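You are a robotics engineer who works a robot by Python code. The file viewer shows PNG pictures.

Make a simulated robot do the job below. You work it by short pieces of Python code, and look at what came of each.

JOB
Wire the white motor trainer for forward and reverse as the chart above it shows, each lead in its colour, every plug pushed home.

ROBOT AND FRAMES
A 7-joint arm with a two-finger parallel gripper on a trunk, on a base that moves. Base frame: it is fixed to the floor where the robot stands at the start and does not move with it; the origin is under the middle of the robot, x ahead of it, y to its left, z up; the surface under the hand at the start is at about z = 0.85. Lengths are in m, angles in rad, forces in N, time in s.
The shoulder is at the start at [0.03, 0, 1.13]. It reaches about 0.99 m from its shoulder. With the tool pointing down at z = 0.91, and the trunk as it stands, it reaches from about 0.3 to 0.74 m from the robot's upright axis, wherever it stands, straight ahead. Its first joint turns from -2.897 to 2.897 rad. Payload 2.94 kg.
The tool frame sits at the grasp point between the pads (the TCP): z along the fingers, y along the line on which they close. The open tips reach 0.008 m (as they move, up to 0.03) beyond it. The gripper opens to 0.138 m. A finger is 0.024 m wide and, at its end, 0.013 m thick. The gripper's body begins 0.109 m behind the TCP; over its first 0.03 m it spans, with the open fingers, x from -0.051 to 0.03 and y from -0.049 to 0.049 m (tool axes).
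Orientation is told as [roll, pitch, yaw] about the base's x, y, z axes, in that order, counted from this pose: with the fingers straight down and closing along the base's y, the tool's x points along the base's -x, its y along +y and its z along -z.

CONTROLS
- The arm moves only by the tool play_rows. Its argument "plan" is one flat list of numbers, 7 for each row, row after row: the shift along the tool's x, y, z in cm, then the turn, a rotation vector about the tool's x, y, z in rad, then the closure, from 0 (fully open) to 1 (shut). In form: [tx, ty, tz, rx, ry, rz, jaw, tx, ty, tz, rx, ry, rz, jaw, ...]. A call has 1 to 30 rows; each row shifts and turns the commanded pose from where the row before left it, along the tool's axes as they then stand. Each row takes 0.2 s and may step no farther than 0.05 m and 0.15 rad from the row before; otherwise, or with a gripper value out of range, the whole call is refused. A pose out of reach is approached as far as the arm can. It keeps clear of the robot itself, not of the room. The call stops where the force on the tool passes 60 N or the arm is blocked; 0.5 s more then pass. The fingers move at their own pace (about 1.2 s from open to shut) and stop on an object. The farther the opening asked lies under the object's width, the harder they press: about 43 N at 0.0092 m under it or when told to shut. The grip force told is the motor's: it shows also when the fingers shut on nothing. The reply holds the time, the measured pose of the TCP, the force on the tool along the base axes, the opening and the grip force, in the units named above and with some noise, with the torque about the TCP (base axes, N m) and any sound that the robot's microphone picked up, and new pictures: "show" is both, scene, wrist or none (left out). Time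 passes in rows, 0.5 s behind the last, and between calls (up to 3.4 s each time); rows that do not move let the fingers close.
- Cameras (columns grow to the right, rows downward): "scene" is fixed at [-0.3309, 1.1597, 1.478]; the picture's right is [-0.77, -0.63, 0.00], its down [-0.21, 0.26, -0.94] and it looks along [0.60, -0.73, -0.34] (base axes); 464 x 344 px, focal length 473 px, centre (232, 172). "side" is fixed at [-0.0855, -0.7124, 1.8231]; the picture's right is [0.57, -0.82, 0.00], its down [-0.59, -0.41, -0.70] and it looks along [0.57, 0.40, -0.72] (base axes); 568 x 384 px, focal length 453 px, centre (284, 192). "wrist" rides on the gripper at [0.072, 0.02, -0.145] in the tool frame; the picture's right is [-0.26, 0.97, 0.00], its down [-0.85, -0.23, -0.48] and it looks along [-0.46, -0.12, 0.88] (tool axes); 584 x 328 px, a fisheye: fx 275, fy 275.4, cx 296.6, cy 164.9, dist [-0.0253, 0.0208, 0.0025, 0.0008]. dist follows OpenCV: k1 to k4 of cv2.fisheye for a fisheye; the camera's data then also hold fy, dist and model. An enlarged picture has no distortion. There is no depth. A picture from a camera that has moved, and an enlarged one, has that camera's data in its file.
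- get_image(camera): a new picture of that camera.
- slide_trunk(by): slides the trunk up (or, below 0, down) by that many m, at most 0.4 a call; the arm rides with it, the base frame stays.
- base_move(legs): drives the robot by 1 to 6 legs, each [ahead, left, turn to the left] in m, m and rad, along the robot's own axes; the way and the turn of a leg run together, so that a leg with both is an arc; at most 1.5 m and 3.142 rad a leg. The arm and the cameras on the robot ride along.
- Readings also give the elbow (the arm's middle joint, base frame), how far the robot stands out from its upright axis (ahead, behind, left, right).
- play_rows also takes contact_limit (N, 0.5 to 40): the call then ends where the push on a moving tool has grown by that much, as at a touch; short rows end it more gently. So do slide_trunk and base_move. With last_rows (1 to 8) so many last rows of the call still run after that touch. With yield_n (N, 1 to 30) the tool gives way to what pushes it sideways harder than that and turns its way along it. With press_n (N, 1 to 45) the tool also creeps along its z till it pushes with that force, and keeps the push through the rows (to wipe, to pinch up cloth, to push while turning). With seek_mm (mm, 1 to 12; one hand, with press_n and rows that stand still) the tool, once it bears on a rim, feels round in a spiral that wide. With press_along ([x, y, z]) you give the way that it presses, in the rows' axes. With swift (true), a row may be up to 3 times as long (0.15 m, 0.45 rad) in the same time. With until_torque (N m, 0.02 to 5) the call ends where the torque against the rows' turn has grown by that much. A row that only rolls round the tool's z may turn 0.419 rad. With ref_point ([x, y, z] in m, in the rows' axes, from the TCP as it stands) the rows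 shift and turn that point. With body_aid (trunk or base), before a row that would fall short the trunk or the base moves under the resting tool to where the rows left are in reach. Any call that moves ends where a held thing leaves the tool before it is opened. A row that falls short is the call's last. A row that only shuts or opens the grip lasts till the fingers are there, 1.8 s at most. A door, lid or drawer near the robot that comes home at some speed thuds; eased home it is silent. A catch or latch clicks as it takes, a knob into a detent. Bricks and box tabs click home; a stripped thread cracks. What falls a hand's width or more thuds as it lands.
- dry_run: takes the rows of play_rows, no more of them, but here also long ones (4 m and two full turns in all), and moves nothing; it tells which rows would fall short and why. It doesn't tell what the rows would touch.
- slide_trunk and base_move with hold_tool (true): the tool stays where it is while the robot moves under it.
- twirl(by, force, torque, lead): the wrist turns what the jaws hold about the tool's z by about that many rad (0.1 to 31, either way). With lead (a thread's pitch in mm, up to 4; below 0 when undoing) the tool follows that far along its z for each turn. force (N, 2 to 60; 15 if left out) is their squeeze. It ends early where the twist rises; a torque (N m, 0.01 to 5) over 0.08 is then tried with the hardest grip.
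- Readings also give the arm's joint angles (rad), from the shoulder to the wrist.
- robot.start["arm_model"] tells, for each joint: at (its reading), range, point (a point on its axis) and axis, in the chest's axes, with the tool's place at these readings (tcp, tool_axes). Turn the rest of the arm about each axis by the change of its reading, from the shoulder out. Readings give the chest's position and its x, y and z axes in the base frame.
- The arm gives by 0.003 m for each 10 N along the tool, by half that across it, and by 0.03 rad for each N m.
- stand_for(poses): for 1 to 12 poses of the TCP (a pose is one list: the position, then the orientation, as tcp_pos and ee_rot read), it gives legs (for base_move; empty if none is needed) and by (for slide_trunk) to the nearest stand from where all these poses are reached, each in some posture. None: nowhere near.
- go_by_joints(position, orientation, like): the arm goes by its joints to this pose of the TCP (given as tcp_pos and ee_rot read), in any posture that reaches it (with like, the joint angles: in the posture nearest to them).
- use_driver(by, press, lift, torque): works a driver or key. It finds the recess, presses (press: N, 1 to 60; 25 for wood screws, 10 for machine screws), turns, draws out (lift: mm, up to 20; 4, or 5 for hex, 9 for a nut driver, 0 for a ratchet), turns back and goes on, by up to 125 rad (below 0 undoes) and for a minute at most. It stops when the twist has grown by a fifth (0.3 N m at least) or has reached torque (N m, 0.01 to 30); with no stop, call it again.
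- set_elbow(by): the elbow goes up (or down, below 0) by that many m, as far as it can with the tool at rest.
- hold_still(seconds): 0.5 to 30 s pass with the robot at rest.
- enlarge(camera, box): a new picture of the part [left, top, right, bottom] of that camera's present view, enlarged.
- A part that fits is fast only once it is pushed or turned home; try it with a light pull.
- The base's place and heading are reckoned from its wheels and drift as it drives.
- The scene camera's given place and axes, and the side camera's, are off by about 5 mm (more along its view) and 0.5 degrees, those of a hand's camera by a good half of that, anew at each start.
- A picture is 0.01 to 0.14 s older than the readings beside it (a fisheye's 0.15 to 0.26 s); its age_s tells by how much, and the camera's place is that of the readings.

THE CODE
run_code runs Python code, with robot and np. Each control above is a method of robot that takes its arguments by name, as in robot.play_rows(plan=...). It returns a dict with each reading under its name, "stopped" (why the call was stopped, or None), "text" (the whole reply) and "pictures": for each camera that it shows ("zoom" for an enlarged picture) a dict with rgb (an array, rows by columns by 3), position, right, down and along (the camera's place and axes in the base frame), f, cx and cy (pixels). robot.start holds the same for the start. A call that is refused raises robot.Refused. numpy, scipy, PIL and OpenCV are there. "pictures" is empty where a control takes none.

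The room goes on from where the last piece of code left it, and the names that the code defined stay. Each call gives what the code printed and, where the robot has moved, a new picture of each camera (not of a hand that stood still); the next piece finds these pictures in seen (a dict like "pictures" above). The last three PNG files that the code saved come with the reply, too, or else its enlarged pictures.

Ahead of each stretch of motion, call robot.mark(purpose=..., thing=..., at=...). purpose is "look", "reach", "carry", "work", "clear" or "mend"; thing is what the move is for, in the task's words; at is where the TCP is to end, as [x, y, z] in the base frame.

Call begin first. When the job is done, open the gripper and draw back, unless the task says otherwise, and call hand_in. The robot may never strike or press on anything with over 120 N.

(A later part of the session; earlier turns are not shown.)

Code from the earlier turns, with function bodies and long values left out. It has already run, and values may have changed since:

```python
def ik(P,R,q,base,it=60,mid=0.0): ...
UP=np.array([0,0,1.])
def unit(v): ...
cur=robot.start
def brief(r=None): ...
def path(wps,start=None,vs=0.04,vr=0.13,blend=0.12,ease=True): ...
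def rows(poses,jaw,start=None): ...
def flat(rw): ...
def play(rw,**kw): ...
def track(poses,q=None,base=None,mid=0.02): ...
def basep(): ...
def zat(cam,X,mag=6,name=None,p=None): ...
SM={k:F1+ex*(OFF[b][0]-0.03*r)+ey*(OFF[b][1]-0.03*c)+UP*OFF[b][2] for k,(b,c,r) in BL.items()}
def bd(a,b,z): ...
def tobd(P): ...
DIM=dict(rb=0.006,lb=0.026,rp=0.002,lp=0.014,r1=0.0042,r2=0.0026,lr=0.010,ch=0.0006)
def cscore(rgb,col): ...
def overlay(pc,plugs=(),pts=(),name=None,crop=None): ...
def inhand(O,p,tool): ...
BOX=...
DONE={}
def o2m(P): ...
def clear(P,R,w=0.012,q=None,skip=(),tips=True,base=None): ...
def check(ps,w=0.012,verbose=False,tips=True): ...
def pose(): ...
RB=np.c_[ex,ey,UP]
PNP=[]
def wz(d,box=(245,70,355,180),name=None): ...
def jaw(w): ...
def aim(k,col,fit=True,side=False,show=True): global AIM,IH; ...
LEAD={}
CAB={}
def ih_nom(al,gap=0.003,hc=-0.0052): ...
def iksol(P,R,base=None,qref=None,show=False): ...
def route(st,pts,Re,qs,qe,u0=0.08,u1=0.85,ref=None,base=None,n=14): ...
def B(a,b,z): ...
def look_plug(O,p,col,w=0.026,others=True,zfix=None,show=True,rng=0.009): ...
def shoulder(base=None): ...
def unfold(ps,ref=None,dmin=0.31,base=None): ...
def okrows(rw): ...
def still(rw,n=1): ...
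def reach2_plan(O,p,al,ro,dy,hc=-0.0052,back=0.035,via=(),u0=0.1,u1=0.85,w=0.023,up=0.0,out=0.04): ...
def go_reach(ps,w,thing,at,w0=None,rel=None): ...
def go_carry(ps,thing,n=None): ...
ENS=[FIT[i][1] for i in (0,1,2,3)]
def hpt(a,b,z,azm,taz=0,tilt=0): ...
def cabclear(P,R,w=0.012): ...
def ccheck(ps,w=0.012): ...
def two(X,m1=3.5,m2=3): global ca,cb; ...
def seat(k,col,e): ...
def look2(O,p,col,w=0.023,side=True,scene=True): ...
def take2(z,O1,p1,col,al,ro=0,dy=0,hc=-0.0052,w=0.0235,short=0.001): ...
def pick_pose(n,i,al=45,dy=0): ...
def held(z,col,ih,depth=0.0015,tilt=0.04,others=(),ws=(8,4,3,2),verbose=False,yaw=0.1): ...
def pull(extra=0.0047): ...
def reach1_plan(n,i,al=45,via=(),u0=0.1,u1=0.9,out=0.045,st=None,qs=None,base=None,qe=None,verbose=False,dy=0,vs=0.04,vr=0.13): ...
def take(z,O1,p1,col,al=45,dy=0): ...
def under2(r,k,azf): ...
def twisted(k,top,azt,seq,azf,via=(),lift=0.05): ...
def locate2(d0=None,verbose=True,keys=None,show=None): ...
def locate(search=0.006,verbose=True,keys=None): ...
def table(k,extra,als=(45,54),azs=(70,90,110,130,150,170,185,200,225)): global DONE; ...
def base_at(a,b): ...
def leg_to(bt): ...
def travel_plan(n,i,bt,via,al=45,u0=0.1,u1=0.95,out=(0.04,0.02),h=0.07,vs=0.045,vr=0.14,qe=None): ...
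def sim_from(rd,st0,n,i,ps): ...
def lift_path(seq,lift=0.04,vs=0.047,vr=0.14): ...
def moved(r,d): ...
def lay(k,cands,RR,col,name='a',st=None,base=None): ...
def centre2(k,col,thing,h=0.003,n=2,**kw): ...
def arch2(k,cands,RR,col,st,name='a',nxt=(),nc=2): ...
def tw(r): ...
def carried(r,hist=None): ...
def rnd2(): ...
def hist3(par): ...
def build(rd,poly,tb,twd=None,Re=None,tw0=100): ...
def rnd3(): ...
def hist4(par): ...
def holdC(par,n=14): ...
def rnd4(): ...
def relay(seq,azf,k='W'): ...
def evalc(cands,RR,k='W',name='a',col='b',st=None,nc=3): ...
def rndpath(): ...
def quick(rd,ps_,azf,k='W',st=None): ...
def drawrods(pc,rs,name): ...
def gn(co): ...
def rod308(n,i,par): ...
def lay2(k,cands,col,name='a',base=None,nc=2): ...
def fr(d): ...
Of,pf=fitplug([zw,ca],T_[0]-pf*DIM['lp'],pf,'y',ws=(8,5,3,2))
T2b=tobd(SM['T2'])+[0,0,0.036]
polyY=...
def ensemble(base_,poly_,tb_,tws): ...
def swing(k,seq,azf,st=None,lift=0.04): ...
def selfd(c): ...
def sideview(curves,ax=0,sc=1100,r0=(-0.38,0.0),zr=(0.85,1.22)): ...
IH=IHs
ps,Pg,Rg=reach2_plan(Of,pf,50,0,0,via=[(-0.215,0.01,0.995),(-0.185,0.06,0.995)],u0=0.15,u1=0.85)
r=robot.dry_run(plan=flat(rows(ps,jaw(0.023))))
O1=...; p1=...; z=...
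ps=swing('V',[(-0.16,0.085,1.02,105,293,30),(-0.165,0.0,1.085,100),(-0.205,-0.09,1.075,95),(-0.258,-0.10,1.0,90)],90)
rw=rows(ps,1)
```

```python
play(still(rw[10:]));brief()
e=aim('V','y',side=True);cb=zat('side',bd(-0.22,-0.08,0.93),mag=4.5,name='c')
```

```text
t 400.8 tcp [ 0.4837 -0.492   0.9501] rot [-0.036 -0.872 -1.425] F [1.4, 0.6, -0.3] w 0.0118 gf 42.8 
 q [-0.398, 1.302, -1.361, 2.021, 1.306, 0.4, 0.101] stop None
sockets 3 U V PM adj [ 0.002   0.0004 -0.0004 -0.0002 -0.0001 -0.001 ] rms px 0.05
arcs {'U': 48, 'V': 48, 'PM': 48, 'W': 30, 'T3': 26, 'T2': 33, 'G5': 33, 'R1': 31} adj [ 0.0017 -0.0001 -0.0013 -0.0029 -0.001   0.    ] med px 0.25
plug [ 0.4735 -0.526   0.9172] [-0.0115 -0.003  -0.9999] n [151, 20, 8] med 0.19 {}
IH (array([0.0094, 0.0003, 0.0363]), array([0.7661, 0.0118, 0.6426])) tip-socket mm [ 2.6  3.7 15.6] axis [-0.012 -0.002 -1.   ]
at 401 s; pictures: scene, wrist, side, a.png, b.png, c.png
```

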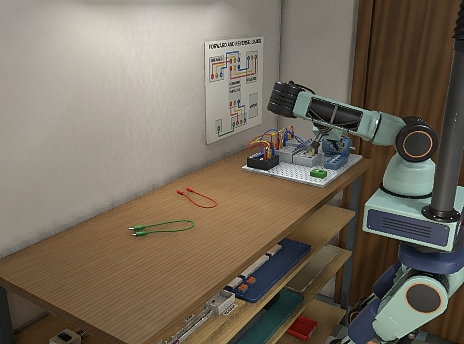

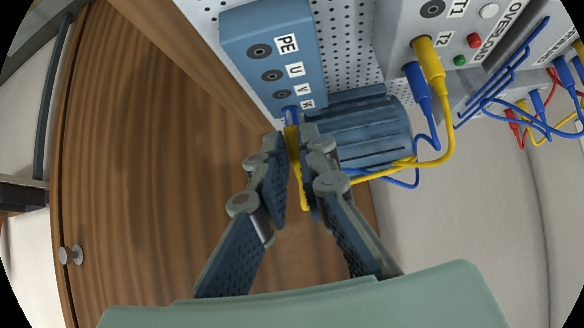

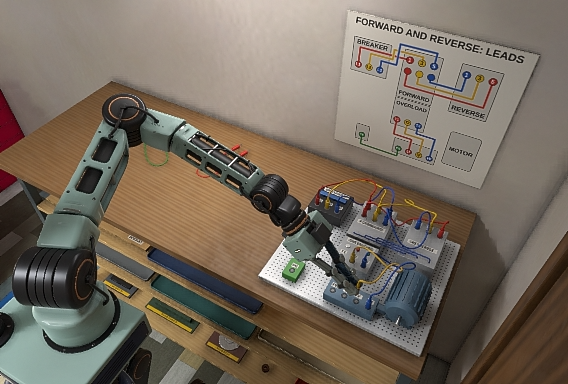

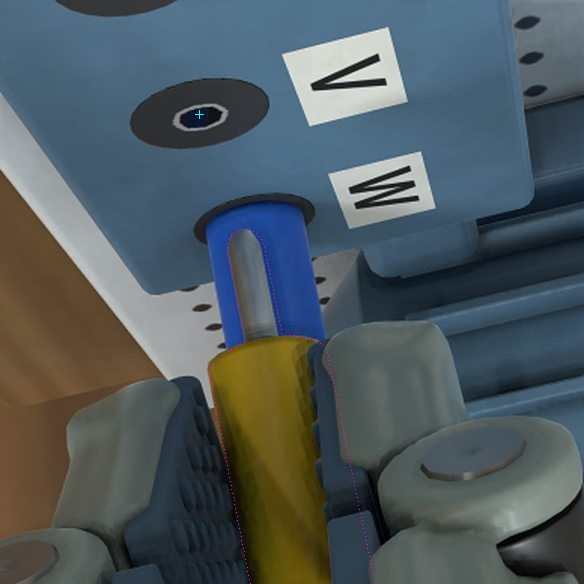

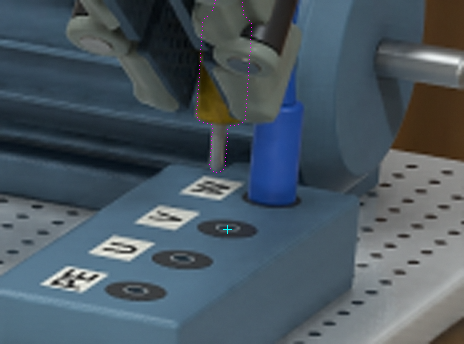

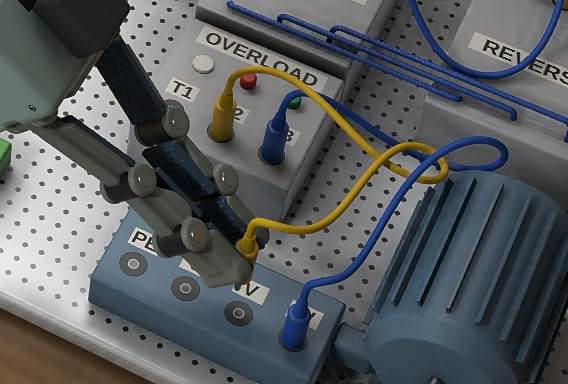

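```python
d=PNP[-1][1];zz=wz(d,(270,100,315,160));IHa=IH
IH0=(np.array([0.0086,0.0001,0.0388]),unit(np.array([0.7639,0.015,0.6448])))
O_,p_=held(zz,'y',IH0,depth=0.0005,tilt=0.02,verbose=True,yaw=0.03);IHb=inhand(O_,p_,zz['tool']);print(IHb)
P,R=zz['tool'];overlay(zz,[(O_,p_)],name='a')
overlay(zat('side',O_,mag=20),[(O_,p_)],[SM['V']],name='b');overlay(zat('scene',O_,mag=20),[(O_,p_)],[SM['V']],name='c')
for ih in (IHa,IHb): print(((P+R@(ih[0]+ih[1]*DIM['lp'])-SM['V'])@RB*1e3).round(1))
```

```text
plug [ 0.4732 -0.5285  0.9163] [-0.0202 -0.0052 -0.9998] n [167] med 0.03 {}
(array([ 0.0086, -0.0002,  0.0388]), array([0.7653, 0.003 , 0.6436]))
[ 2.6  3.7 15.6]
[ 2.   1.3 14.7]
at 401 s; pictures: a.png, b.png, c.png
```

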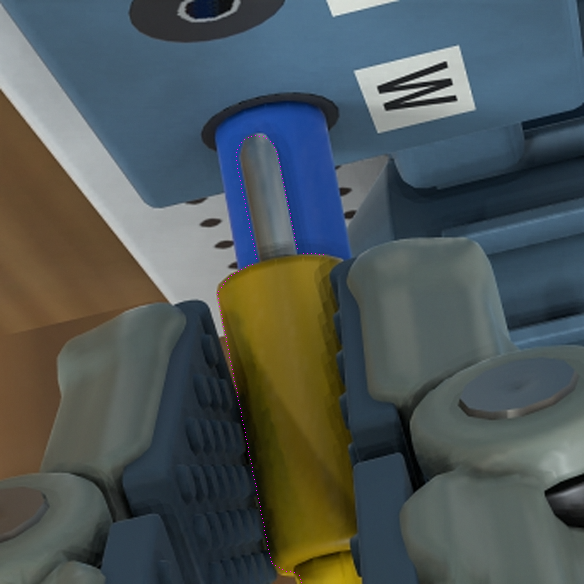

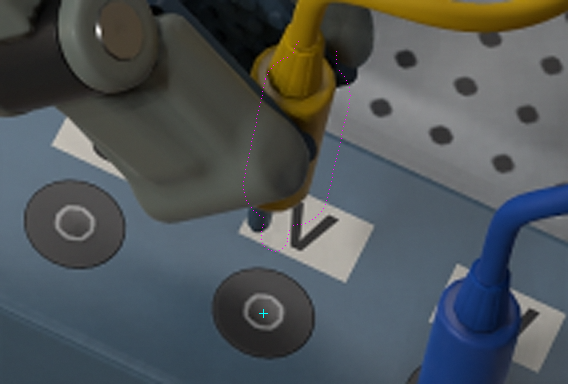

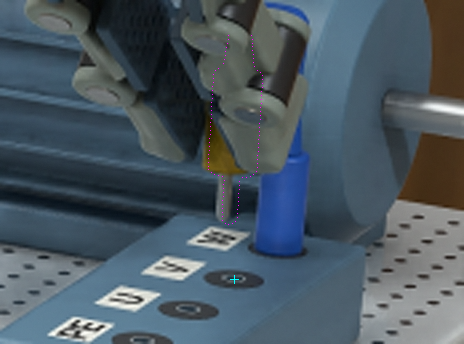

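```python
IH=(np.array([0.0093,0.0,0.0366]),unit(np.array([0.7655,0.004,0.6434])))
e=aim('V','y',fit=False,show=False)
e=centre2('V','y','yellow plug into V',h=0.003,n=2)
overlay(zat('side',SM['V']+UP*0.012,mag=20),[(AIM[1],AIM[2])],[SM['V']],name='c')
```

```text
sockets 3 U V PM adj [ 0.002   0.0004 -0.0004 -0.0002 -0.0001 -0.001 ] rms px 0.05
arcs {'U': 48, 'V': 48, 'PM': 48, 'W': 30, 'T3': 26, 'T2': 33, 'G5': 33, 'R1': 31} adj [ 0.0017 -0.0001 -0.0013 -0.0029 -0.001   0.    ] med px 0.25
IH (array([0.0093, 0.    , 0.0366]), array([0.7655, 0.004 , 0.6434])) tip-socket mm [ 2.2  3.4 15.5] axis [-0.02  -0.003 -1.   ]
t 401.6 tcp [ 0.4789 -0.498   0.9378] rot [-0.014 -0.866 -1.442] F [0.7, 0.6, 0.2] w 0.0118 gf 42.2 
 q [-0.368, 1.271, -1.311, 2.03, 1.361, 0.349, 0.04] stop None
sockets 4 U V PM T1 adj [ 0.0008 -0.0008  0.0024 -0.0003 -0.0003  0.0009] rms px 0.02
IH (array([0.0093, 0.    , 0.0366]), array([0.7655, 0.004 , 0.6434])) tip-socket mm [-1.4 -0.3  5.1] axis [-0.004  0.01  -1.   ]
at 402 s; pictures: scene, wrist, side, a.png, b.png, c.png
```

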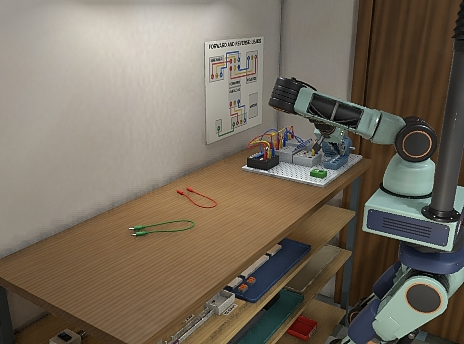

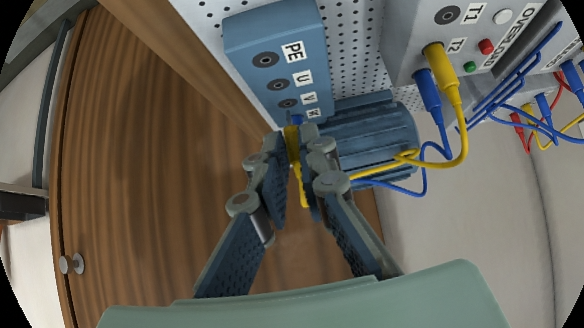

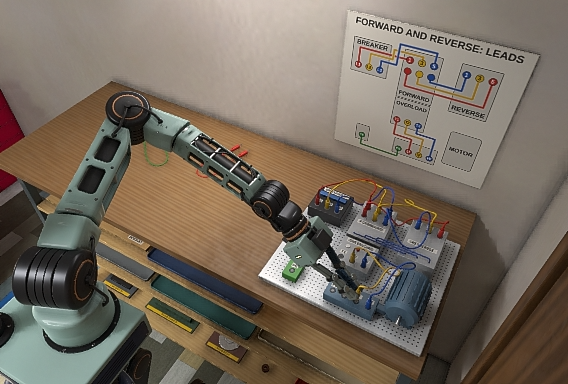

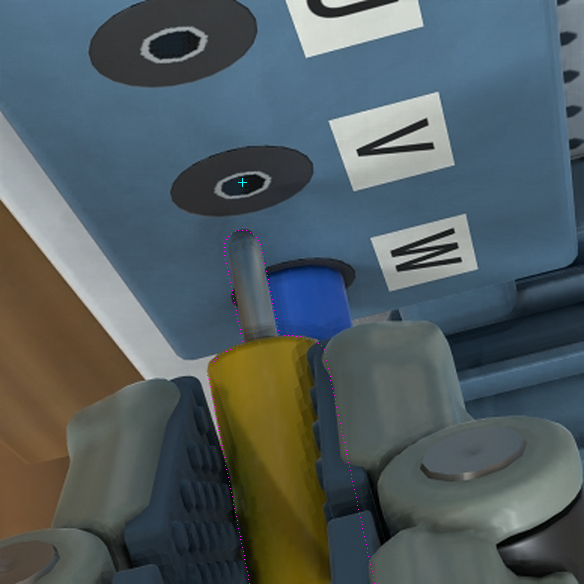

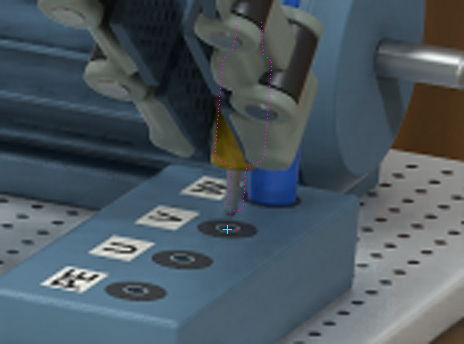

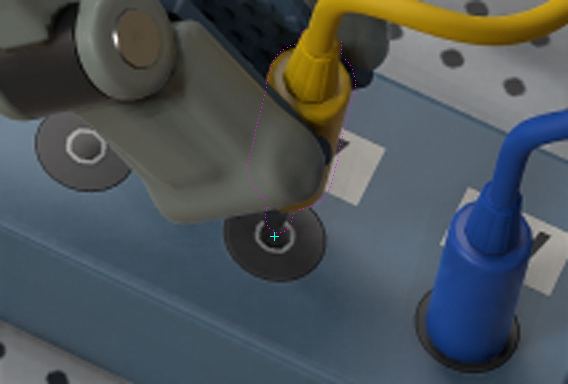

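```python
ok=seat('V','y',e)
```

```text
t 402.0 tcp [ 0.4808 -0.4955  0.9324] rot [-0.016 -0.866 -1.442] F [1.0, 0.7, -0.2] w 0.0118 gf 42.4 
 q [-0.367, 1.276, -1.302, 2.028, 1.367, 0.342, 0.042] stop None
sockets 4 U V PM T1 adj [ 0.0015  0.001   0.0001 -0.0013 -0.0014 -0.0004] rms px 0.05
IH (array([0.0093, 0.    , 0.0366]), array([0.7655, 0.004 , 0.6434])) tip-socket mm [-0.2  0.9 -0.4] axis [-0.005  0.009 -1.   ]
t 403.3 tcp [ 0.4816 -0.4974  0.9288] rot [-0.012 -0.865 -1.442] F [1.0, 0.6, 3.1] w 0.0118 gf 42.7 
 q [-0.361, 1.271, -1.295, 2.03, 1.381, 0.333, 0.024] stop None
sockets 4 U V PM T1 adj [ 0.0018  0.0004 -0.0014 -0.0006 -0.0014  0.0013] rms px 0.06
IH (array([0.0093, 0.    , 0.0366]), array([0.7655, 0.004 , 0.6434])) tip-socket mm [-0.2 -0.1 -4.9] axis [-0.004  0.006 -1.   ]
t 405.2 tcp [ 0.4808 -0.4972  0.9208] rot [-0.003 -0.874 -1.448] F [0.3, 4.6, 10.2] w 0.0118 gf 42.8 
 q [-0.351, 1.272, -1.26, 2.03, 1.417, 0.293, 0.003] stop None
['heard: snap']
pull 0.009 [0.52, 2.16, -6.07] []
sockets 3 U PM T1 adj [ 0.0007  0.0012 -0.0008  0.0009 -0.0026 -0.0002] rms px 0.07
arcs {'U': 48, 'V': 27, 'PM': 48, 'T3': 33, 'T2': 33, 'T1': 48, 'R1': 33} adj [ 0.0005  0.0012 -0.0009  0.0004 -0.0043  0.0011] med px 0.28
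IH (array([0.0093, 0.    , 0.0366]), array([0.7655, 0.004 , 0.6434])) tip-socket mm [ -0.1  -0.1 -13.8] axis [-0.002  0.015 -1.   ]
HOME
at 406 s; pictures: scene, wrist, side, a.png, b.png
```

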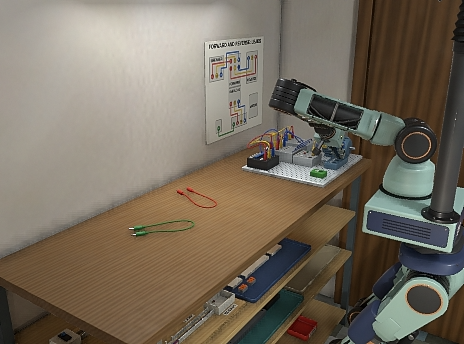

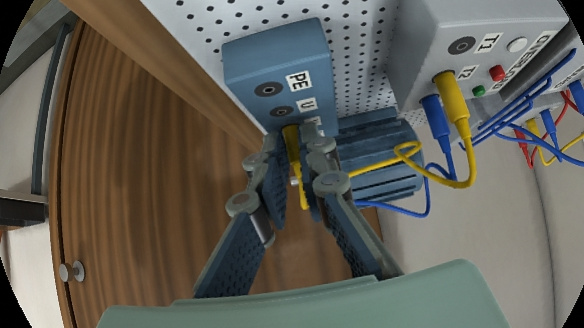

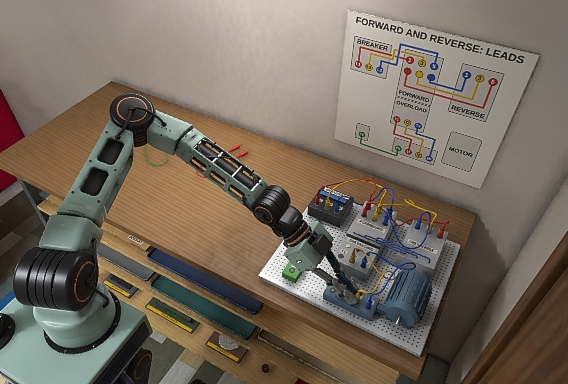

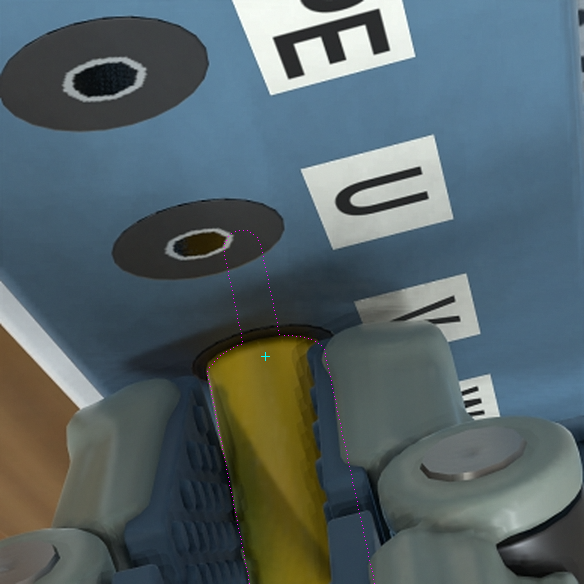

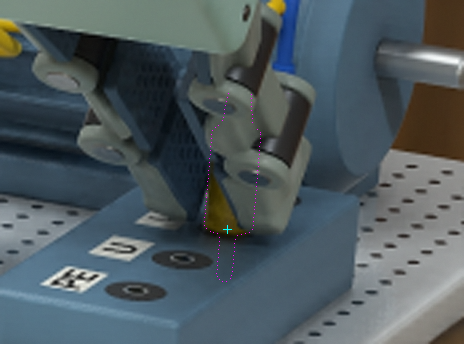

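```python
D0=dict(DONE);Vb=tobd(SM['V'])+[0,0,0.036]
CAB['y3']=(np.array([T2b,(-0.175,-0.033,0.95),(-0.168,-0.06,0.95),(-0.172,-0.1,0.935),(-0.165,-0.125,0.93),(-0.16,-0.12,0.945),(-0.19,-0.11,0.94),(-0.24,-0.1,0.935),(-0.265,-0.085,0.94),Vb]),'y')
print('base',tobd(o2m(np.r_[basep()[:2],0])),'shoulder',tobd(o2m(shoulder())),BOX['wall'])
for i in (0,1):
    for al in (45,50,55):
        Pg_,Rg_=pick_pose('rC',i,al);print(i,al,'wd',np.linalg.norm(Pg_-Rg_[:,2]*0.272-shoulder()).round(3),clear(Pg_,Rg_,0.026,skip=('table',)));iksol(Pg_,Rg_,show=True)
zs=zat('side',bd(0.03,0.5,0.855),mag=5);overlay(zs,LEAD['rC'],name='a');overlay(zat('scene',bd(0.03,0.5,0.855),mag=7),LEAD['rC'],name='b')
```

```text
base [-0.6714  0.3687 -0.0014] shoulder [-0.6414  0.3697  1.1268] (0.17, 0.5, -1, 2, 0, 2.5)
0 45 wd 0.562 (0.0676, 'wall', (0.012, -0.026, 0.03))
    3.05 [-0.51  0.95 -0.29  1.52  1.88 -0.29  1.92]
    3.32 [-0.76  1.06 -0.69  1.52 -0.04  0.13 -2.2 ]
    3.5 [-0.96  1.28 -1.08  1.52  1.33  0.33  3.  ]
    3.64 [-0.84  1.12 -0.82  1.52  0.68  0.16 -2.83]
    4.11 [-0.59  0.97 -0.41  1.52 -1.08  0.23 -1.33]
    4.18 [-0.95  1.26 -1.04  1.52 -1.87 -0.3  -0.11]
    4.87 [-0.74  1.04 -0.64  1.52  2.86 -0.13  1.16]
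    7.31 [-0.79  1.08 -0.74  1.52 -2.86 -0.13  0.66]
0 50 wd 0.575 (0.0676, 'wall', (0.012, -0.026, 0.03))
    3.29 [-0.47  0.94 -0.26  1.46  2.3  -0.31  1.47]
    3.35 [-0.67  1.02 -0.58  1.46 -0.01  0.23 -2.32]
    3.74 [-0.79  1.11 -0.81  1.46  0.69  0.28 -2.87]
    4.11 [-0.46  0.94 -0.25  1.46 -0.85  0.31 -1.66]
    4.32 [-0.91  1.26 -1.08  1.46 -1.93 -0.44 -0.05]
    7.45 [-0.72  1.05 -0.67  1.46 -2.86 -0.24  0.59]
0 55 wd 0.591 (0.0676, 'wall', (0.012, -0.026, 0.03))
    3.38 [-0.58  1.   -0.5   1.38  0.03  0.35 -2.42]
    3.92 [-0.75  1.11 -0.8   1.38  0.69  0.41 -2.89]
    4.23 [-0.37  0.94 -0.14  1.38 -0.66  0.41 -1.93]
    4.46 [-0.87  1.27 -1.1   1.38 -1.98 -0.58 -0.01]
    5.29 [-0.49  0.96 -0.35  1.38  2.86 -0.36  0.95]
    7.61 [-0.64  1.03 -0.61  1.38 -2.86 -0.36  0.54]
1 45 wd 0.538 (0.0796, 'wall', (0.012, -0.026, 0.03))
    2.69 [-0.58  0.94 -0.46  1.62  1.75 -0.15  2.11]
    3.48 [-0.72  1.01 -0.67  1.62 -0.07  0.03 -2.23]
    4.16 [-0.64  0.97 -0.55  1.62 -1.23  0.09 -1.15]
    4.38 [-0.77  1.05 -0.75  1.62  1.03  0.07  3.  ]
    4.55 [-0.76  1.04 -0.73  1.62 -2.21 -0.06 -0.04]
    4.6 [-0.75  1.03 -0.71  1.62  0.69  0.04 -2.97]
    4.74 [-0.71  1.01 -0.66  1.62  2.86 -0.04  1.11]
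    7.22 [-0.73  1.02 -0.69  1.62 -2.86 -0.04  0.57]
1 50 wd 0.552 (0.0796, 'wall', (0.012, -0.026, 0.03))
    3.1 [-0.48  0.91 -0.35  1.56  2.32 -0.2   1.46]
    3.51 [-0.61  0.96 -0.56  1.56 -0.04  0.15 -2.35]
    4.02 [-0.8   1.09 -0.86  1.56  1.08  0.26  3.  ]
    4.2 [-0.45  0.9  -0.3   1.56 -0.93  0.22 -1.61]
    4.6 [-0.77  1.07 -0.83  1.56 -2.14 -0.24 -0.08]
    4.63 [-0.72  1.03 -0.73  1.56  0.71  0.19 -3.  ]
    7.37 [-0.65  0.98 -0.62  1.56 -2.86 -0.15  0.51]
1 55 wd 0.568 (0.0796, 'wall', (0.012, -0.026, 0.03))
    3.42 [-0.85  1.23 -1.09  1.49  1.28  0.55  2.94]
    3.49 [-0.52  0.94 -0.47  1.49  0.01  0.27 -2.47]
    4.18 [-0.32  0.89 -0.16  1.49 -0.7   0.33 -1.92]
    4.5 [-0.68  1.03 -0.73  1.49  0.69  0.33 -3.  ]
    4.67 [-0.77  1.11 -0.91  1.49 -2.12 -0.42 -0.08]
    5.18 [-0.45  0.91 -0.36  1.49  2.86 -0.28  0.9 ]
    7.53 [-0.58  0.97 -0.56  1.49 -2.86 -0.28  0.46]
at 406 s; pictures: a.png, b.png
```

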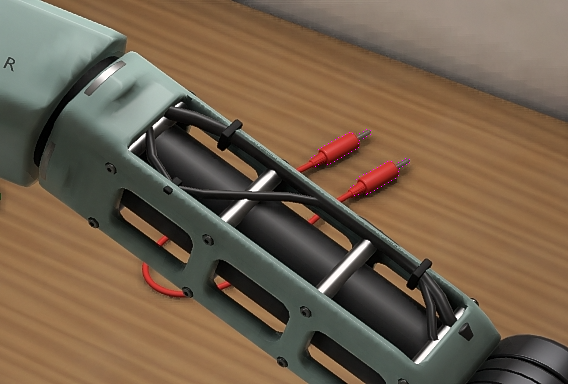

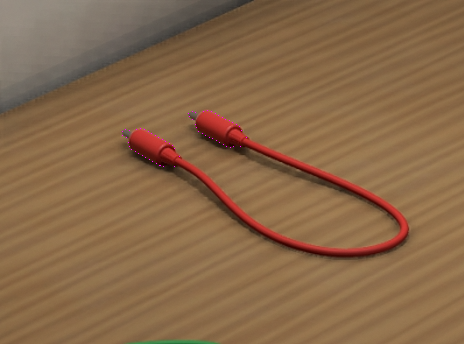

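```python
table('T1',[],als=(45,50,55),azs=(130,150,170,180,187,195,200))
for i,al in ((1,55),(0,55),(0,50)):
    Pg_,Rg_=pick_pose('rC',i,al);qe,_=ik(Pg_,Rg_,[-0.55,0.97,-0.5,1.45,0.0,0.3,-2.4],basep());print(i,al,qe.round(2))
    ps,Pg,Rg=reach1_plan('rC',i,al,via=[(-0.2,0.08,1.06),(-0.08,0.33,1.07)],u0=0.05,u1=0.93,qe=qe,vs=0.045,vr=0.14,verbose=(i==1));ccheck(ps[1:],0.02)
    rw=rows(ps,jaw(0.026));print(len(rw),okrows(rw),robot.dry_run(plan=flat(rw[:30]))['text'][:400])
```

```text
T1 []
   45 130:10lugT2/0.38 150:5lugT2/0.38 170:4lugT2/0.42 180:5lugT2/0.44 187:4lugT2/0.47 195:3lugT2/0.50 200:2lugT2/0.51
   50 130:10lugT2/0.37 150:5lugT2/0.36 170:4lugT2/0.40 180:5lugT2/0.44 187:4lugT2/0.46 195:3lugT2/0.49 200:2lugT2/0.51
   55 130:10lugT2/0.36 150:5lugT2/0.35 170:4lugT2/0.40 180:5lugT2/0.43 187:4lugT2/0.46 195:3lugT2/0.49 200:2lugT2/0.51
1 55 [-0.52  0.94 -0.46  1.49 -0.01  0.27 -2.45]
rows 33 ik 0.0 q_end [-0.58  0.87 -0.54  1.51  0.13  0.33 -2.59] max dq 0.1 min clear 0 (0.0245, 'plugV', (-0.012, -0.013, 0.03)) end (0.0418, 'table', (-0.012, -0.013, 0.03))
[-0.47  1.23 -1.38  2.08  1.25  0.41  0.02] (0.0245, 'plugV', (-0.012, -0.013, 0.03))
[-0.52  1.2  -1.42  2.08  1.17  0.45 -0.04] (0.0476, 'plugV', (-0.012, -0.013, 0.03))
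[-0.55  1.17 -1.45  2.07  1.1   0.49 -0.12] (0.0502, 'plugT2', (-0.012, 0.026, 0.03))
[-0.59  1.14 -1.48  2.06  1.03  0.53 -0.2 ] (0.0545, 'plugT2', (-0.012, 0.026, 0.03))
[-0.62  1.11 -1.5   2.05  0.96  0.56 -0.28] (0.0666, 'plugT2', (-0.012, 0.026, 0.03))
[-0.65  1.07 -1.52  2.03  0.9   0.59 -0.36] (0.0831, 'plugT2', (-0.012, 0.026, 0.03))
[-0.68  1.03 -1.54  2.01  0.83  0.63 -0.45] (0.1017, 'plugT2', (-0.012, 0.013, 0.03))
[-0.71  1.   -1.55  1.99  0.78  0.66 -0.53] (0.1196, 'plugT2', (-0.012, 0.013, 0.03))
[-0.74  0.97 -1.55  1.97  0.72  0.68 -0.61] (0.1347, 'plugT2', (0.0, -0.013, 0.03))
[-0.78  0.94 -1.54  1.95  0.68  0.69 -0.69] (0.1437, 'pe', (0.012, 0.026, 0.03))
[-0.81  0.91 -1.53  1.95  0.64  0.7  -0.76] (0.1389, 'plugL1', (-0.012, 0.026, 0.03))
[-0.84  0.89 -1.51  1.93  0.6   0.71 -0.84] (0.1342, 'plugL1', (-0.012, 0.026, 0.03))
[-0.87  0.86 -1.49  1.92  0.56  0.71 -0.91] (0.1327, 'plugL1', (-0.012, 0.026, 0.03))
[-0.9   0.83 -1.47  1.91  0.52  0.72 -0.99] (0.1342, 'plugL1', (-0.012, 0.013, 0.03))
[-0.92  0.81 -1.45  1.89  0.49  0.72 -1.07] (0.1358, 'plugL1', (-0.012, -0.013, 0.03))
[-0.94  0.78 -1.42  1.88  0.45  0.73 -1.14] (0.1389, 'plugL1', (-0.012, -0.026, 0.03))
[-0.95  0.76 -1.39  1.86  0.42  0.73 -1.22] (0.1456, 'plugL1', (-0.012, -0.026, 0.03))
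[-0.97  0.74 -1.35  1.84  0.39  0.73 -1.3 ] (0.1536, 'plugL1', (0.012, -0.026, 0.03))
[-0.97  0.71 -1.32  1.82  0.35  0.73 -1.38] (0.164, 'plugL1', (0.012, -0.026, 0.03))
[-0.98  0.69 -1.28  1.8   0.32  0.73 -1.46] (0.1776, 'plugL1', (0.012, -0.013, 0.03))
[-0.98  0.68 -1.24  1.78  0.3   0.73 -1.54] (0.1788, 'table', (-0.012, 0.026, 0.03))
[-0.96  0.67 -1.18  1.76  0.27  0.71 -1.63] (0.176, 'table', (-0.012, 0.026, 0.03))
[-0.94  0.66 -1.12  1.74  0.26  0.69 -1.72] (0.1701, 'table', (-0.012, 0.026, 0.03))
[-0.9   0.67 -1.06  1.71  0.24  0.67 -1.82] (0.1618, 'table', (-0.012, 0.026, 0.03))
[-0.87  0.67 -0.99  1.69  0.23  0.64 -1.92] (0.1532, 'table', (-0.012, 0.026, 0.03))
[-0.83  0.68 -0.92  1.67  0.21  0.61 -2.02] (0.1447, 'table', (-0.012, 0.026, 0.03))
[-0.79  0.69 -0.86  1.64  0.2   0.58 -2.13] (0.1363, 'table', (-0.012, 0.026, 0.03))
[-0.76  0.71 -0.8   1.61  0.18  0.55 -2.23] (0.1279, 'table', (-0.012, 0.026, 0.03))
[-0.72  0.72 -0.73  1.59  0.16  0.52 -2.33] (0.1191, 'wall', (0.012, -0.026, 0.03))
[-0.68  0.74 -0.67  1.56  0.14  0.48 -2.43] (0.1075, 'wall', (0.012, -0.026, 0.03))
[-0.64  0.78 -0.61  1.54  0.13  0.43 -2.52] (0.0913, 'table', (-0.012, 0.026, 0.03))
[-0.59  0.83 -0.56  1.52  0.12  0.37 -2.59] (0.0632, 'table', (-0.012, 0.026, 0.03))
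[-0.58  0.87 -0.54  1.51  0.13  0.33 -2.59] (0.0418, 'table', (-0.012, -0.013, 0.03))
  cables 0 (0.026, 'y3', (-0.012, -0.01, 0.03)) end (0.306, 'r1', (0.012, 0.04, -0.06))
34 True every row is in reach
0 55 [-0.57  0.99 -0.48  1.38  0.    0.35 -2.4 ]
rows 33 ik 0.0 q_end [-0.63  0.93 -0.57  1.41  0.14  0.41 -2.53] max dq 0.1 min clear 0 (0.0258, 'plugV', (-0.012, -0.013, 0.03)) end (0.0418, 'table', (-0.012, -0.013, 0.03))
  cables 0 (0.027, 'y3', (-0.012, -0.01, 0.03)) end (0.345, 'r1', (0.03, 0.05, -0.109))
34 True every row is in reach
0 50 [-0.67  1.02 -0.58  1.46 -0.    0.23 -2.32]
rows 32 ik 0.0 q_end [-0.7   0.93 -0.62  1.49  0.04  0.28 -2.39] max dq 0.09 min clear 0 (0.0269, 'plugV', (-0.012, -0.013, 0.03)) end (0.0413, 'table', (-0.012, -0.013, 0.03))
  cables 0 (0.027, 'y3', (-0.012, -0.01, 0.03)) end (0.346, 'r1', (0.03, 0.05, -0.109))
33 True every row is in reach
at 406 s; pictures: scene, wrist, side
```

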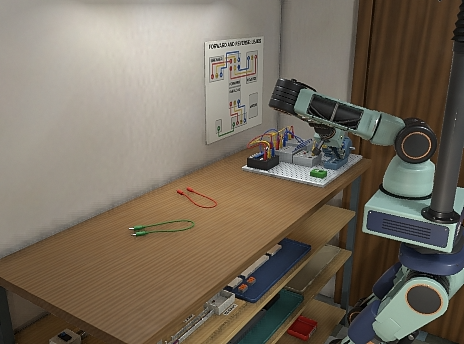

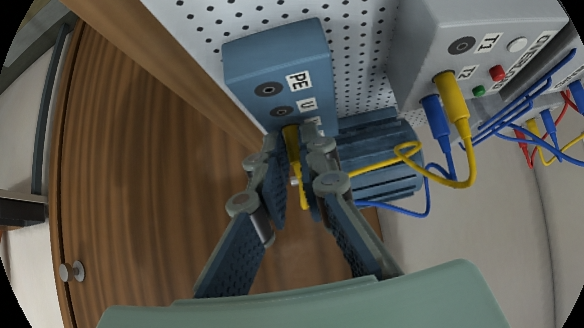

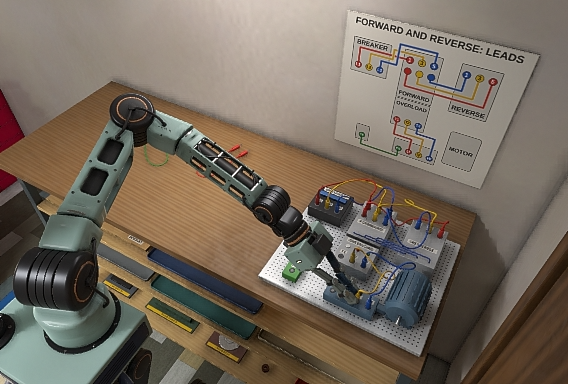

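```python
SKIP='T1';IHs=IH;al=50;IH=ih_nom(al);HR_={}
for i in (0,1):
    stR=pick_pose('rC',i,al);qR,_=ik(*stR,[-0.6,0.97,-0.55,1.45,0.0,0.25,-2.35],basep())
    for azh in (205,):
        Pe,Re=hpt(-0.2,0.10,1.165,azh);qe,_=ik(Pe,Re,[0.2,0.48,-1.06,1.6,1.15,1.55,-2.0],basep());O_=stR[0]+stR[1]@IH[0]
        w=route(stR,[O_+UP*0.05,B(0.0,0.47,1.10),B(-0.09,0.40,1.17),B(-0.18,0.25,1.172),Pe+Re@IH[0]],Re,qR,qe,0.06,0.95,ref=IH[0],n=24);ps1=path(unfold(w,IH[0]),blend=0.06,start=stR,vs=0.045,vr=0.14)
        Q,E=track(ps1,q=qR,mid=0.0);print(i,len(ps1),E.max().round(4),Q[-1].round(2),np.abs(np.diff(Q,axis=0)).max().round(2),Q[:,6].min().round(2))
        rs=[]
        for par in ENS:
            r,hh=sim_from(rod308('rC',i,par),stR,'rC',i,ps1);rs.append(r);print('  ',r.free()[0].round(3),r.free()[1].round(2),round(tw(r)),'low',hh[hh[:,1]<0.25,2].min().round(3))
        HR_[i]=(ps1,rs)
c_=[]
for i in (0,1):
    for db in (0,-0.03):
        c_.append((HR_[i][1],HR_[i][0][-1],[(-0.2,0.095+db,1.125,204),(-0.195,0.03+db*0.6,1.06,198),(-0.185,0.006,0.985,189)],187))
res=lay2('T1',c_,'r');IH=IHs
```

```text
0 23 0.0001 [ 0.07  0.39 -1.22  1.79  1.23  1.52 -1.97] 0.25 -2.33
   [-0.158  0.117  0.929] [ 0.03  0.01 -1.  ] -142 low 0.915
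   [-0.164  0.115  0.913] [ 0.04  0.01 -1.  ] -98 low 0.899
   [-0.16   0.118  0.934] [ 0.01 -0.03 -1.  ] -123 low 0.92
   [-0.167  0.113  0.909] [ 0.03  0.04 -1.  ] -132 low 0.895
1 23 0.0 [ 0.07  0.39 -1.22  1.79  1.23  1.53 -1.97] 0.27 -2.38
   [-0.164  0.129  0.925] [ 0.04  0.02 -1.  ] 125 low 0.911
   [-0.172  0.13   0.91 ] [ 0.    0.05 -1.  ] 77 low 0.896
   [-0.162  0.126  0.93 ] [ 0.01  0.02 -1.  ] 105 low 0.916
   [-0.172  0.124  0.907] [ 0.05  0.05 -1.  ] 97 low 0.893
[(-0.2, 0.095, 1.125, 204), (-0.195, 0.03, 1.06, 198), (-0.185, 0.006, 0.985, 189)] 187 8
    [-0.161  0.11   0.867] [-0.58  0.76 -0.3 ] [ 0.015 45.     0.   ] 0.016
    [-0.164  0.103  0.867] [-0.68  0.67 -0.28] [ 0.013 45.     0.   ] 0.016
    [-0.158  0.096  0.867] [-0.61  0.58 -0.55] [ 0.015 45.     0.   ] 0.016
    [-0.165  0.122  0.867] [-0.54  0.82 -0.18] [ 0.012 52.     0.   ] 0.016
[(-0.2, 0.065, 1.125, 204), (-0.195, 0.012, 1.06, 198), (-0.185, 0.006, 0.985, 189)] 187 8
    [-0.159  0.08   0.862] [-0.62  0.55 -0.56] [ 0.015 45.     0.   ] 0.016
    [-0.164  0.088  0.867] [-0.7   0.63 -0.34] [ 0.015 45.     0.   ] 0.016
    [-0.159  0.077  0.862] [-0.58  0.43 -0.69] [ 0.015 45.     0.   ] 0.016
    [-0.166  0.087  0.865] [-0.69  0.61 -0.38] [ 0.015 45.     0.   ] 0.016
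[(-0.2, 0.095, 1.125, 204), (-0.195, 0.03, 1.06, 198), (-0.185, 0.006, 0.985, 189)] 187 8
    [-0.162  0.191  0.853] [-0.45  0.86 -0.23] [ 0.006 45.     0.   ] 0.016
    [-0.164  0.191  0.853] [-0.41  0.89 -0.22] [ 0.01 45.    0.  ] 0.016
    [-0.16   0.12   0.867] [-0.61  0.72 -0.33] [ 0.015 45.     0.   ] 0.016
    [-0.162  0.191  0.853] [-0.36  0.91 -0.21] [ 0.011 45.     0.   ] 0.016
[(-0.2, 0.065, 1.125, 204), (-0.195, 0.012, 1.06, 198), (-0.185, 0.006, 0.985, 189)] 187 8
    [-0.165  0.091  0.863] [-0.78  0.39 -0.49] [ 0.015 45.     0.   ] 0.016
    [-0.159  0.182  0.856] [-0.28  0.92 -0.27] [ 0.006 45.     0.   ] 0.016
    [-0.16   0.087  0.861] [-0.63  0.28 -0.72] [ 0.015 45.     0.   ] 0.016
    [-0.17   0.127  0.866] [-0.61  0.76 -0.24] [ 0.015 45.     0.   ] 0.016
at 406 s; pictures: a.png
```

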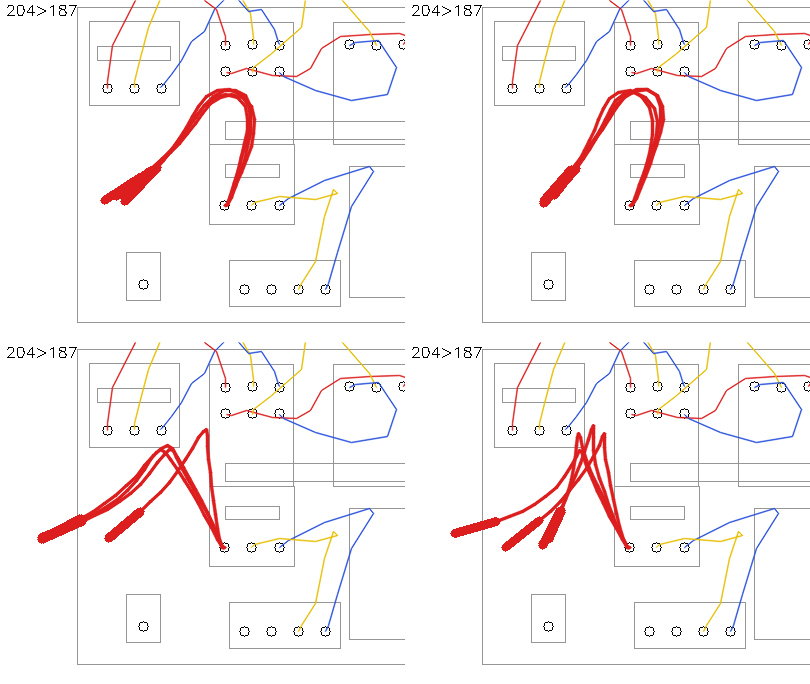

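```python
al=53;Pg_,Rg_=pick_pose('rC',1,al);qe,_=ik(Pg_,Rg_,[-0.55,0.97,-0.5,1.45,0.0,0.3,-2.4],basep())
ps,Pg,Rg=reach1_plan('rC',1,al,via=[(-0.2,0.08,1.05),(-0.08,0.31,1.06)],u0=0.05,u1=0.93,qe=qe,vs=0.047,vr=0.147);ccheck(ps[1:],0.02)
rw=rows(ps,jaw(0.026));t_=robot.dry_run(plan=flat(rw[:30]))['text'];print(len(rw),okrows(rw),t_[:200])
if okrows(rw) and 'every row' in t_:
    go_reach(ps,0.026,'red lead for T1-U',Pg,w0=0.019,rel='yellow plug in V')
    z,O1,p1=look_plug(*LEAD['rC'][1],'r',rng=0.012)
    cb=zat('side',bd(-0.21,-0.07,0.93),mag=4,name='b');ca=zat('scene',bd(-0.21,-0.07,0.93),mag=7,name='c')
```

```text
rows 31 ik 0.0 q_end [-0.6   0.86 -0.55  1.55  0.07  0.28 -2.52] max dq 0.1 min clear 0 (0.0256, 'plugV', (-0.012, -0.013, 0.03)) end (0.0416, 'table', (-0.012, -0.013, 0.03))
  cables 0 (0.027, 'y3', (-0.012, -0.01, 0.03)) end (0.306, 'r1', (0.012, 0.04, -0.06))
32 True every row is in reach
t 414.9 tcp [0.7399 0.0639 0.9237] rot [0.01  0.651 2.951] F [1.2, 0.9, -1.1] w 0.0258 gf 0.0 
 q [-0.595, 0.864, -0.538, 1.543, 0.007, 0.279, -2.466] stop None
plug [0.7755 0.0357 0.8559] [ 0.9796 -0.2009 -0.0022] n [125] med 0.24 {}
seen-map mm [-0.5 -0.   2.2] az -17.1 el -0.1 fk-cam tool mm [ 0.8 -0.6 -0.6]
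at 415 s; pictures: scene, wrist, side, a.png, b.png, c.png
```

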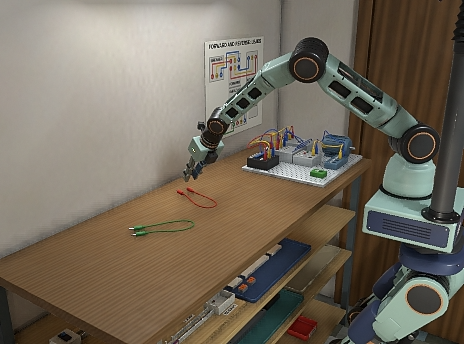

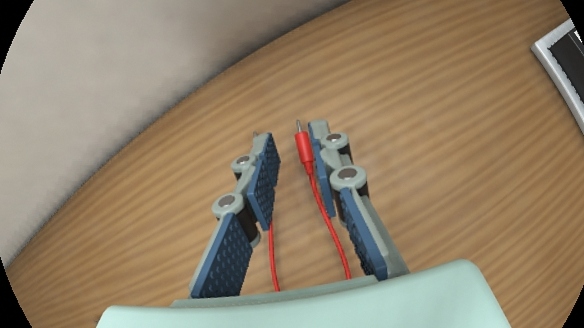

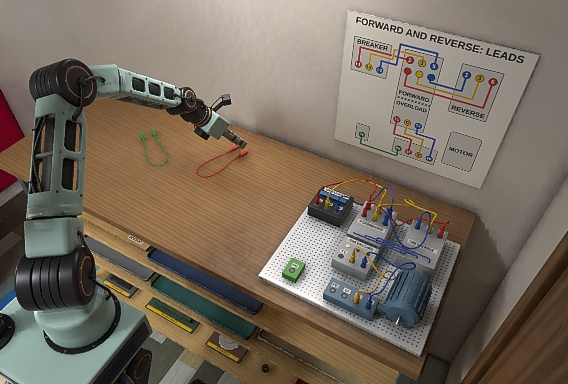

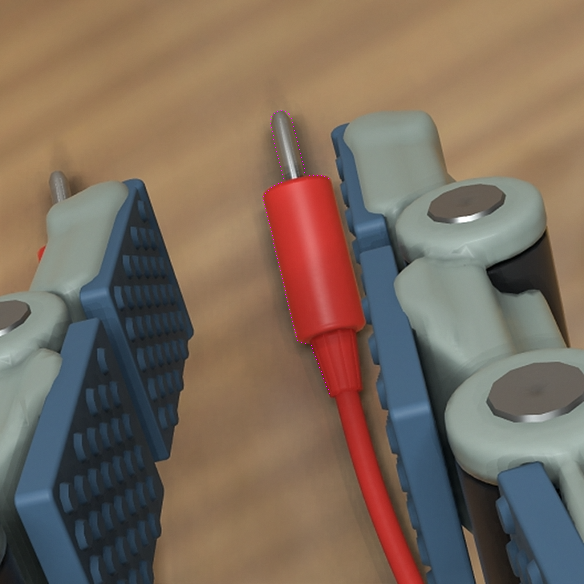

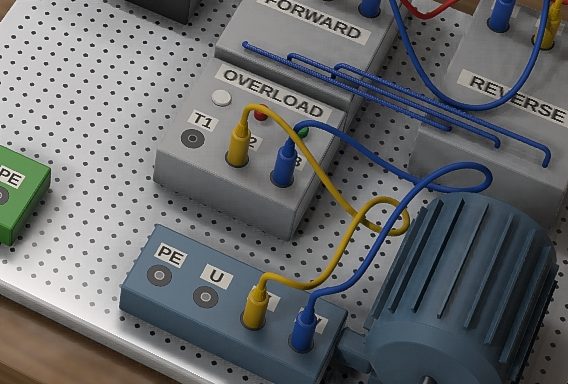

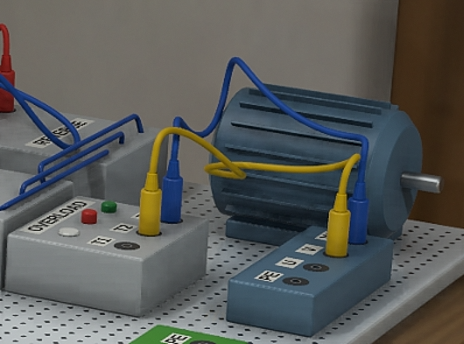

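```python
ok=take(z,O1,p1,'r',53);stR=pose()
```

```text
t 415.8 tcp [0.7446 0.0607 0.8806] rot [0.001 0.643 2.956] F [-0.9, -0.4, 1.3] w 0.0251 gf 0.1 
 q [-0.552, 0.941, -0.494, 1.529, 0.002, 0.208, -2.456] stop None
plug [0.7762 0.0359 0.8541] [ 0.9796 -0.2007 -0.0072] n [242] med 0.17 {}
seen-map mm [ 0.8  0.2 -1.8] az -17.0 el -0.4 fk-cam tool mm [-0.   0.7  0.1]
remaining mm [ 1.1 -0.4  0.7] rot [ 0.004 -0.002  0.009]
t 416.7 tcp [0.7452 0.0594 0.8811] rot [0.002 0.645 2.96 ] F [0.1, -0.3, -0.7] w 0.012 gf 40.5 
 q [-0.543, 0.937, -0.487, 1.529, -0.002, 0.206, -2.463] stop None
plug [0.7762 0.0363 0.8551] [ 0.9802 -0.1982 -0.0011] n [137] med 0.02 {}
IH (array([ 0.0088, -0.0003,  0.0387]), array([ 0.7989, -0.0055,  0.6015])) nominal (array([0.0088, 0.    , 0.0387]), array([0.7986, 0.    , 0.6018]))
at 417 s; pictures: scene, wrist, side, a.png
```

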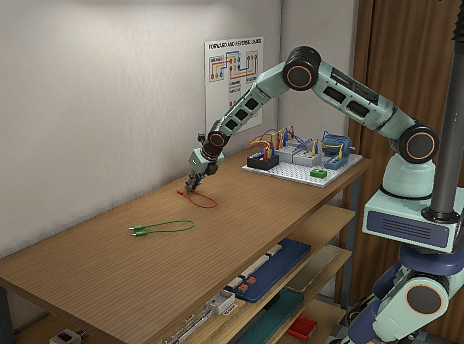

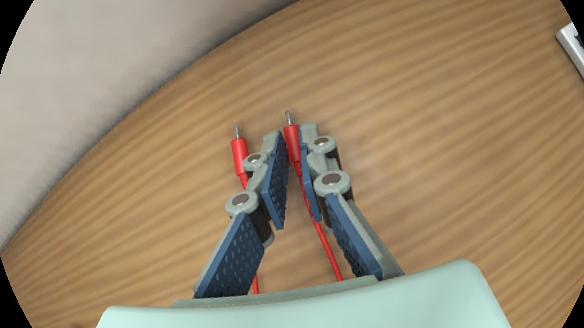

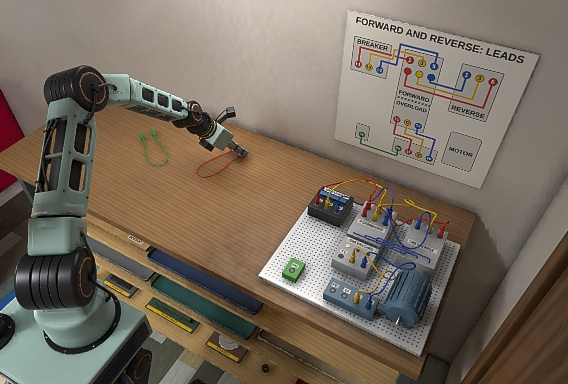

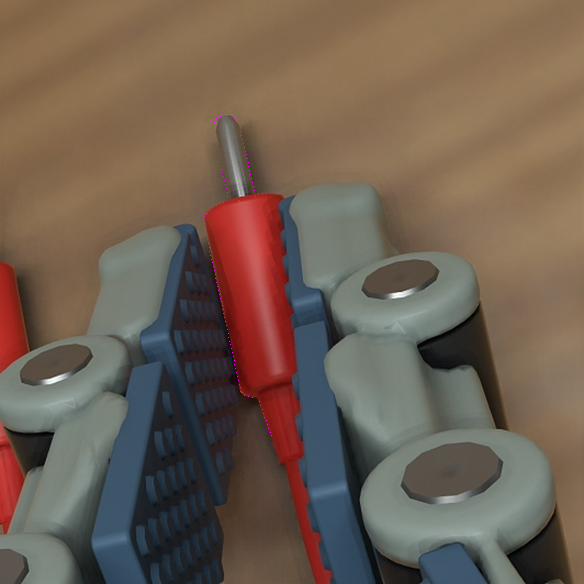

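```python
qR=np.array(cur['joint angles']);Pe,Re=hpt(-0.203,0.092,1.165,205);qe,_=ik(Pe,Re,[0.2,0.48,-1.06,1.6,1.15,1.55,-2.0],basep());O_=stR[0]+stR[1]@IH[0]
w=route(stR,[O_+UP*0.05,B(0.0,0.47,1.10),B(-0.09,0.40,1.17),B(-0.185,0.25,1.172),Pe+Re@IH[0]],Re,qR,qe,0.06,0.95,ref=IH[0],n=24);ps1=path(unfold(w,IH[0]),blend=0.06,start=stR,vs=0.043,vr=0.135);check(ps1[2:])
RR_=[]
for par in ENS:
    r,hh=sim_from(rod308('rC',1,par),stR,'rC',1,ps1);RR_.append(r);print(r.free()[0].round(3),hh[hh[:,1]<0.2].round(3).tolist()[0])
if go_carry(ps1,'red lead toward T1'): two(bd(-0.19,0.1,1.03),2.8,2.2)
```

```text
rows 22 ik 0.0001 q_end [ 0.16  0.41 -1.17  1.79  1.28  1.56 -2.02] max dq 0.21 min clear 0 (0.0849, 'table', (-0.012, 0.019, 0.03)) end (0.2526, 'plugT2', (0.012, -0.019, 0.03))
[-0.166  0.119  0.925] [-0.15, 0.193, 0.916]
[-0.172  0.118  0.911] [-0.159, 0.186, 0.899]
[-0.164  0.116  0.93 ] [-0.147, 0.191, 0.92]
[-0.174  0.114  0.907] [-0.159, 0.184, 0.896]
t 422.1 tcp [ 0.5116 -0.3508  1.196 ] rot [ 0.015 -0.923  0.539] F [0.7, -1.0, -0.9] w 0.012 gf 43.0 
 q [0.185, 0.393, -1.122, 1.785, 1.262, 1.539, -2.004] stop None
at 423 s; pictures: scene, wrist, side, a.png, b.png
```

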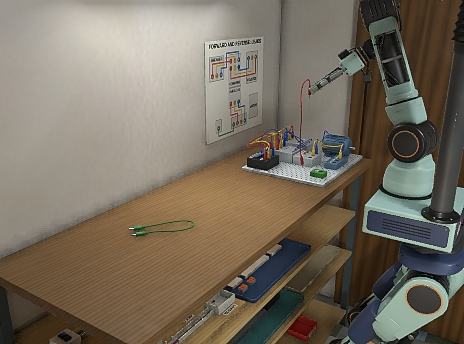

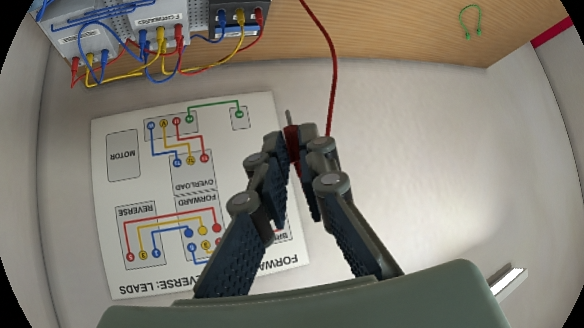

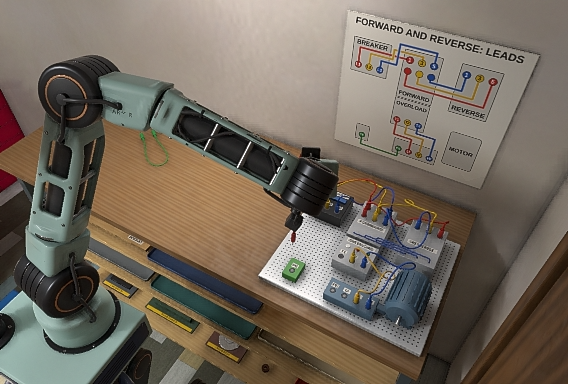

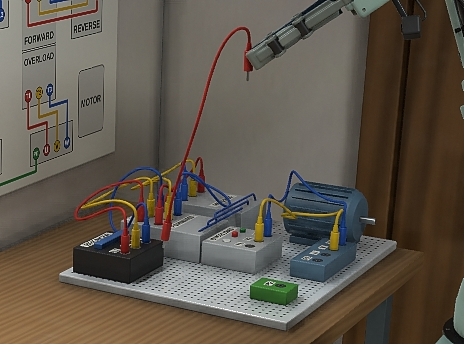

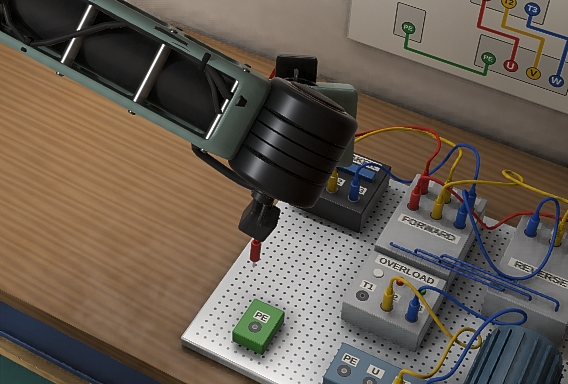

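```python
for j in range(3):
    q=zat('scene',bd(-0.19,0.1,0.96),mag=4,name='abc'[j]);m=(cscore(q['rgb'],'r')>1)
    print(j,q.get('age_s'))
```

```text
0 0.035
1 0.035
2 0.035
at 426 s; pictures: a.png, b.png, c.png
```

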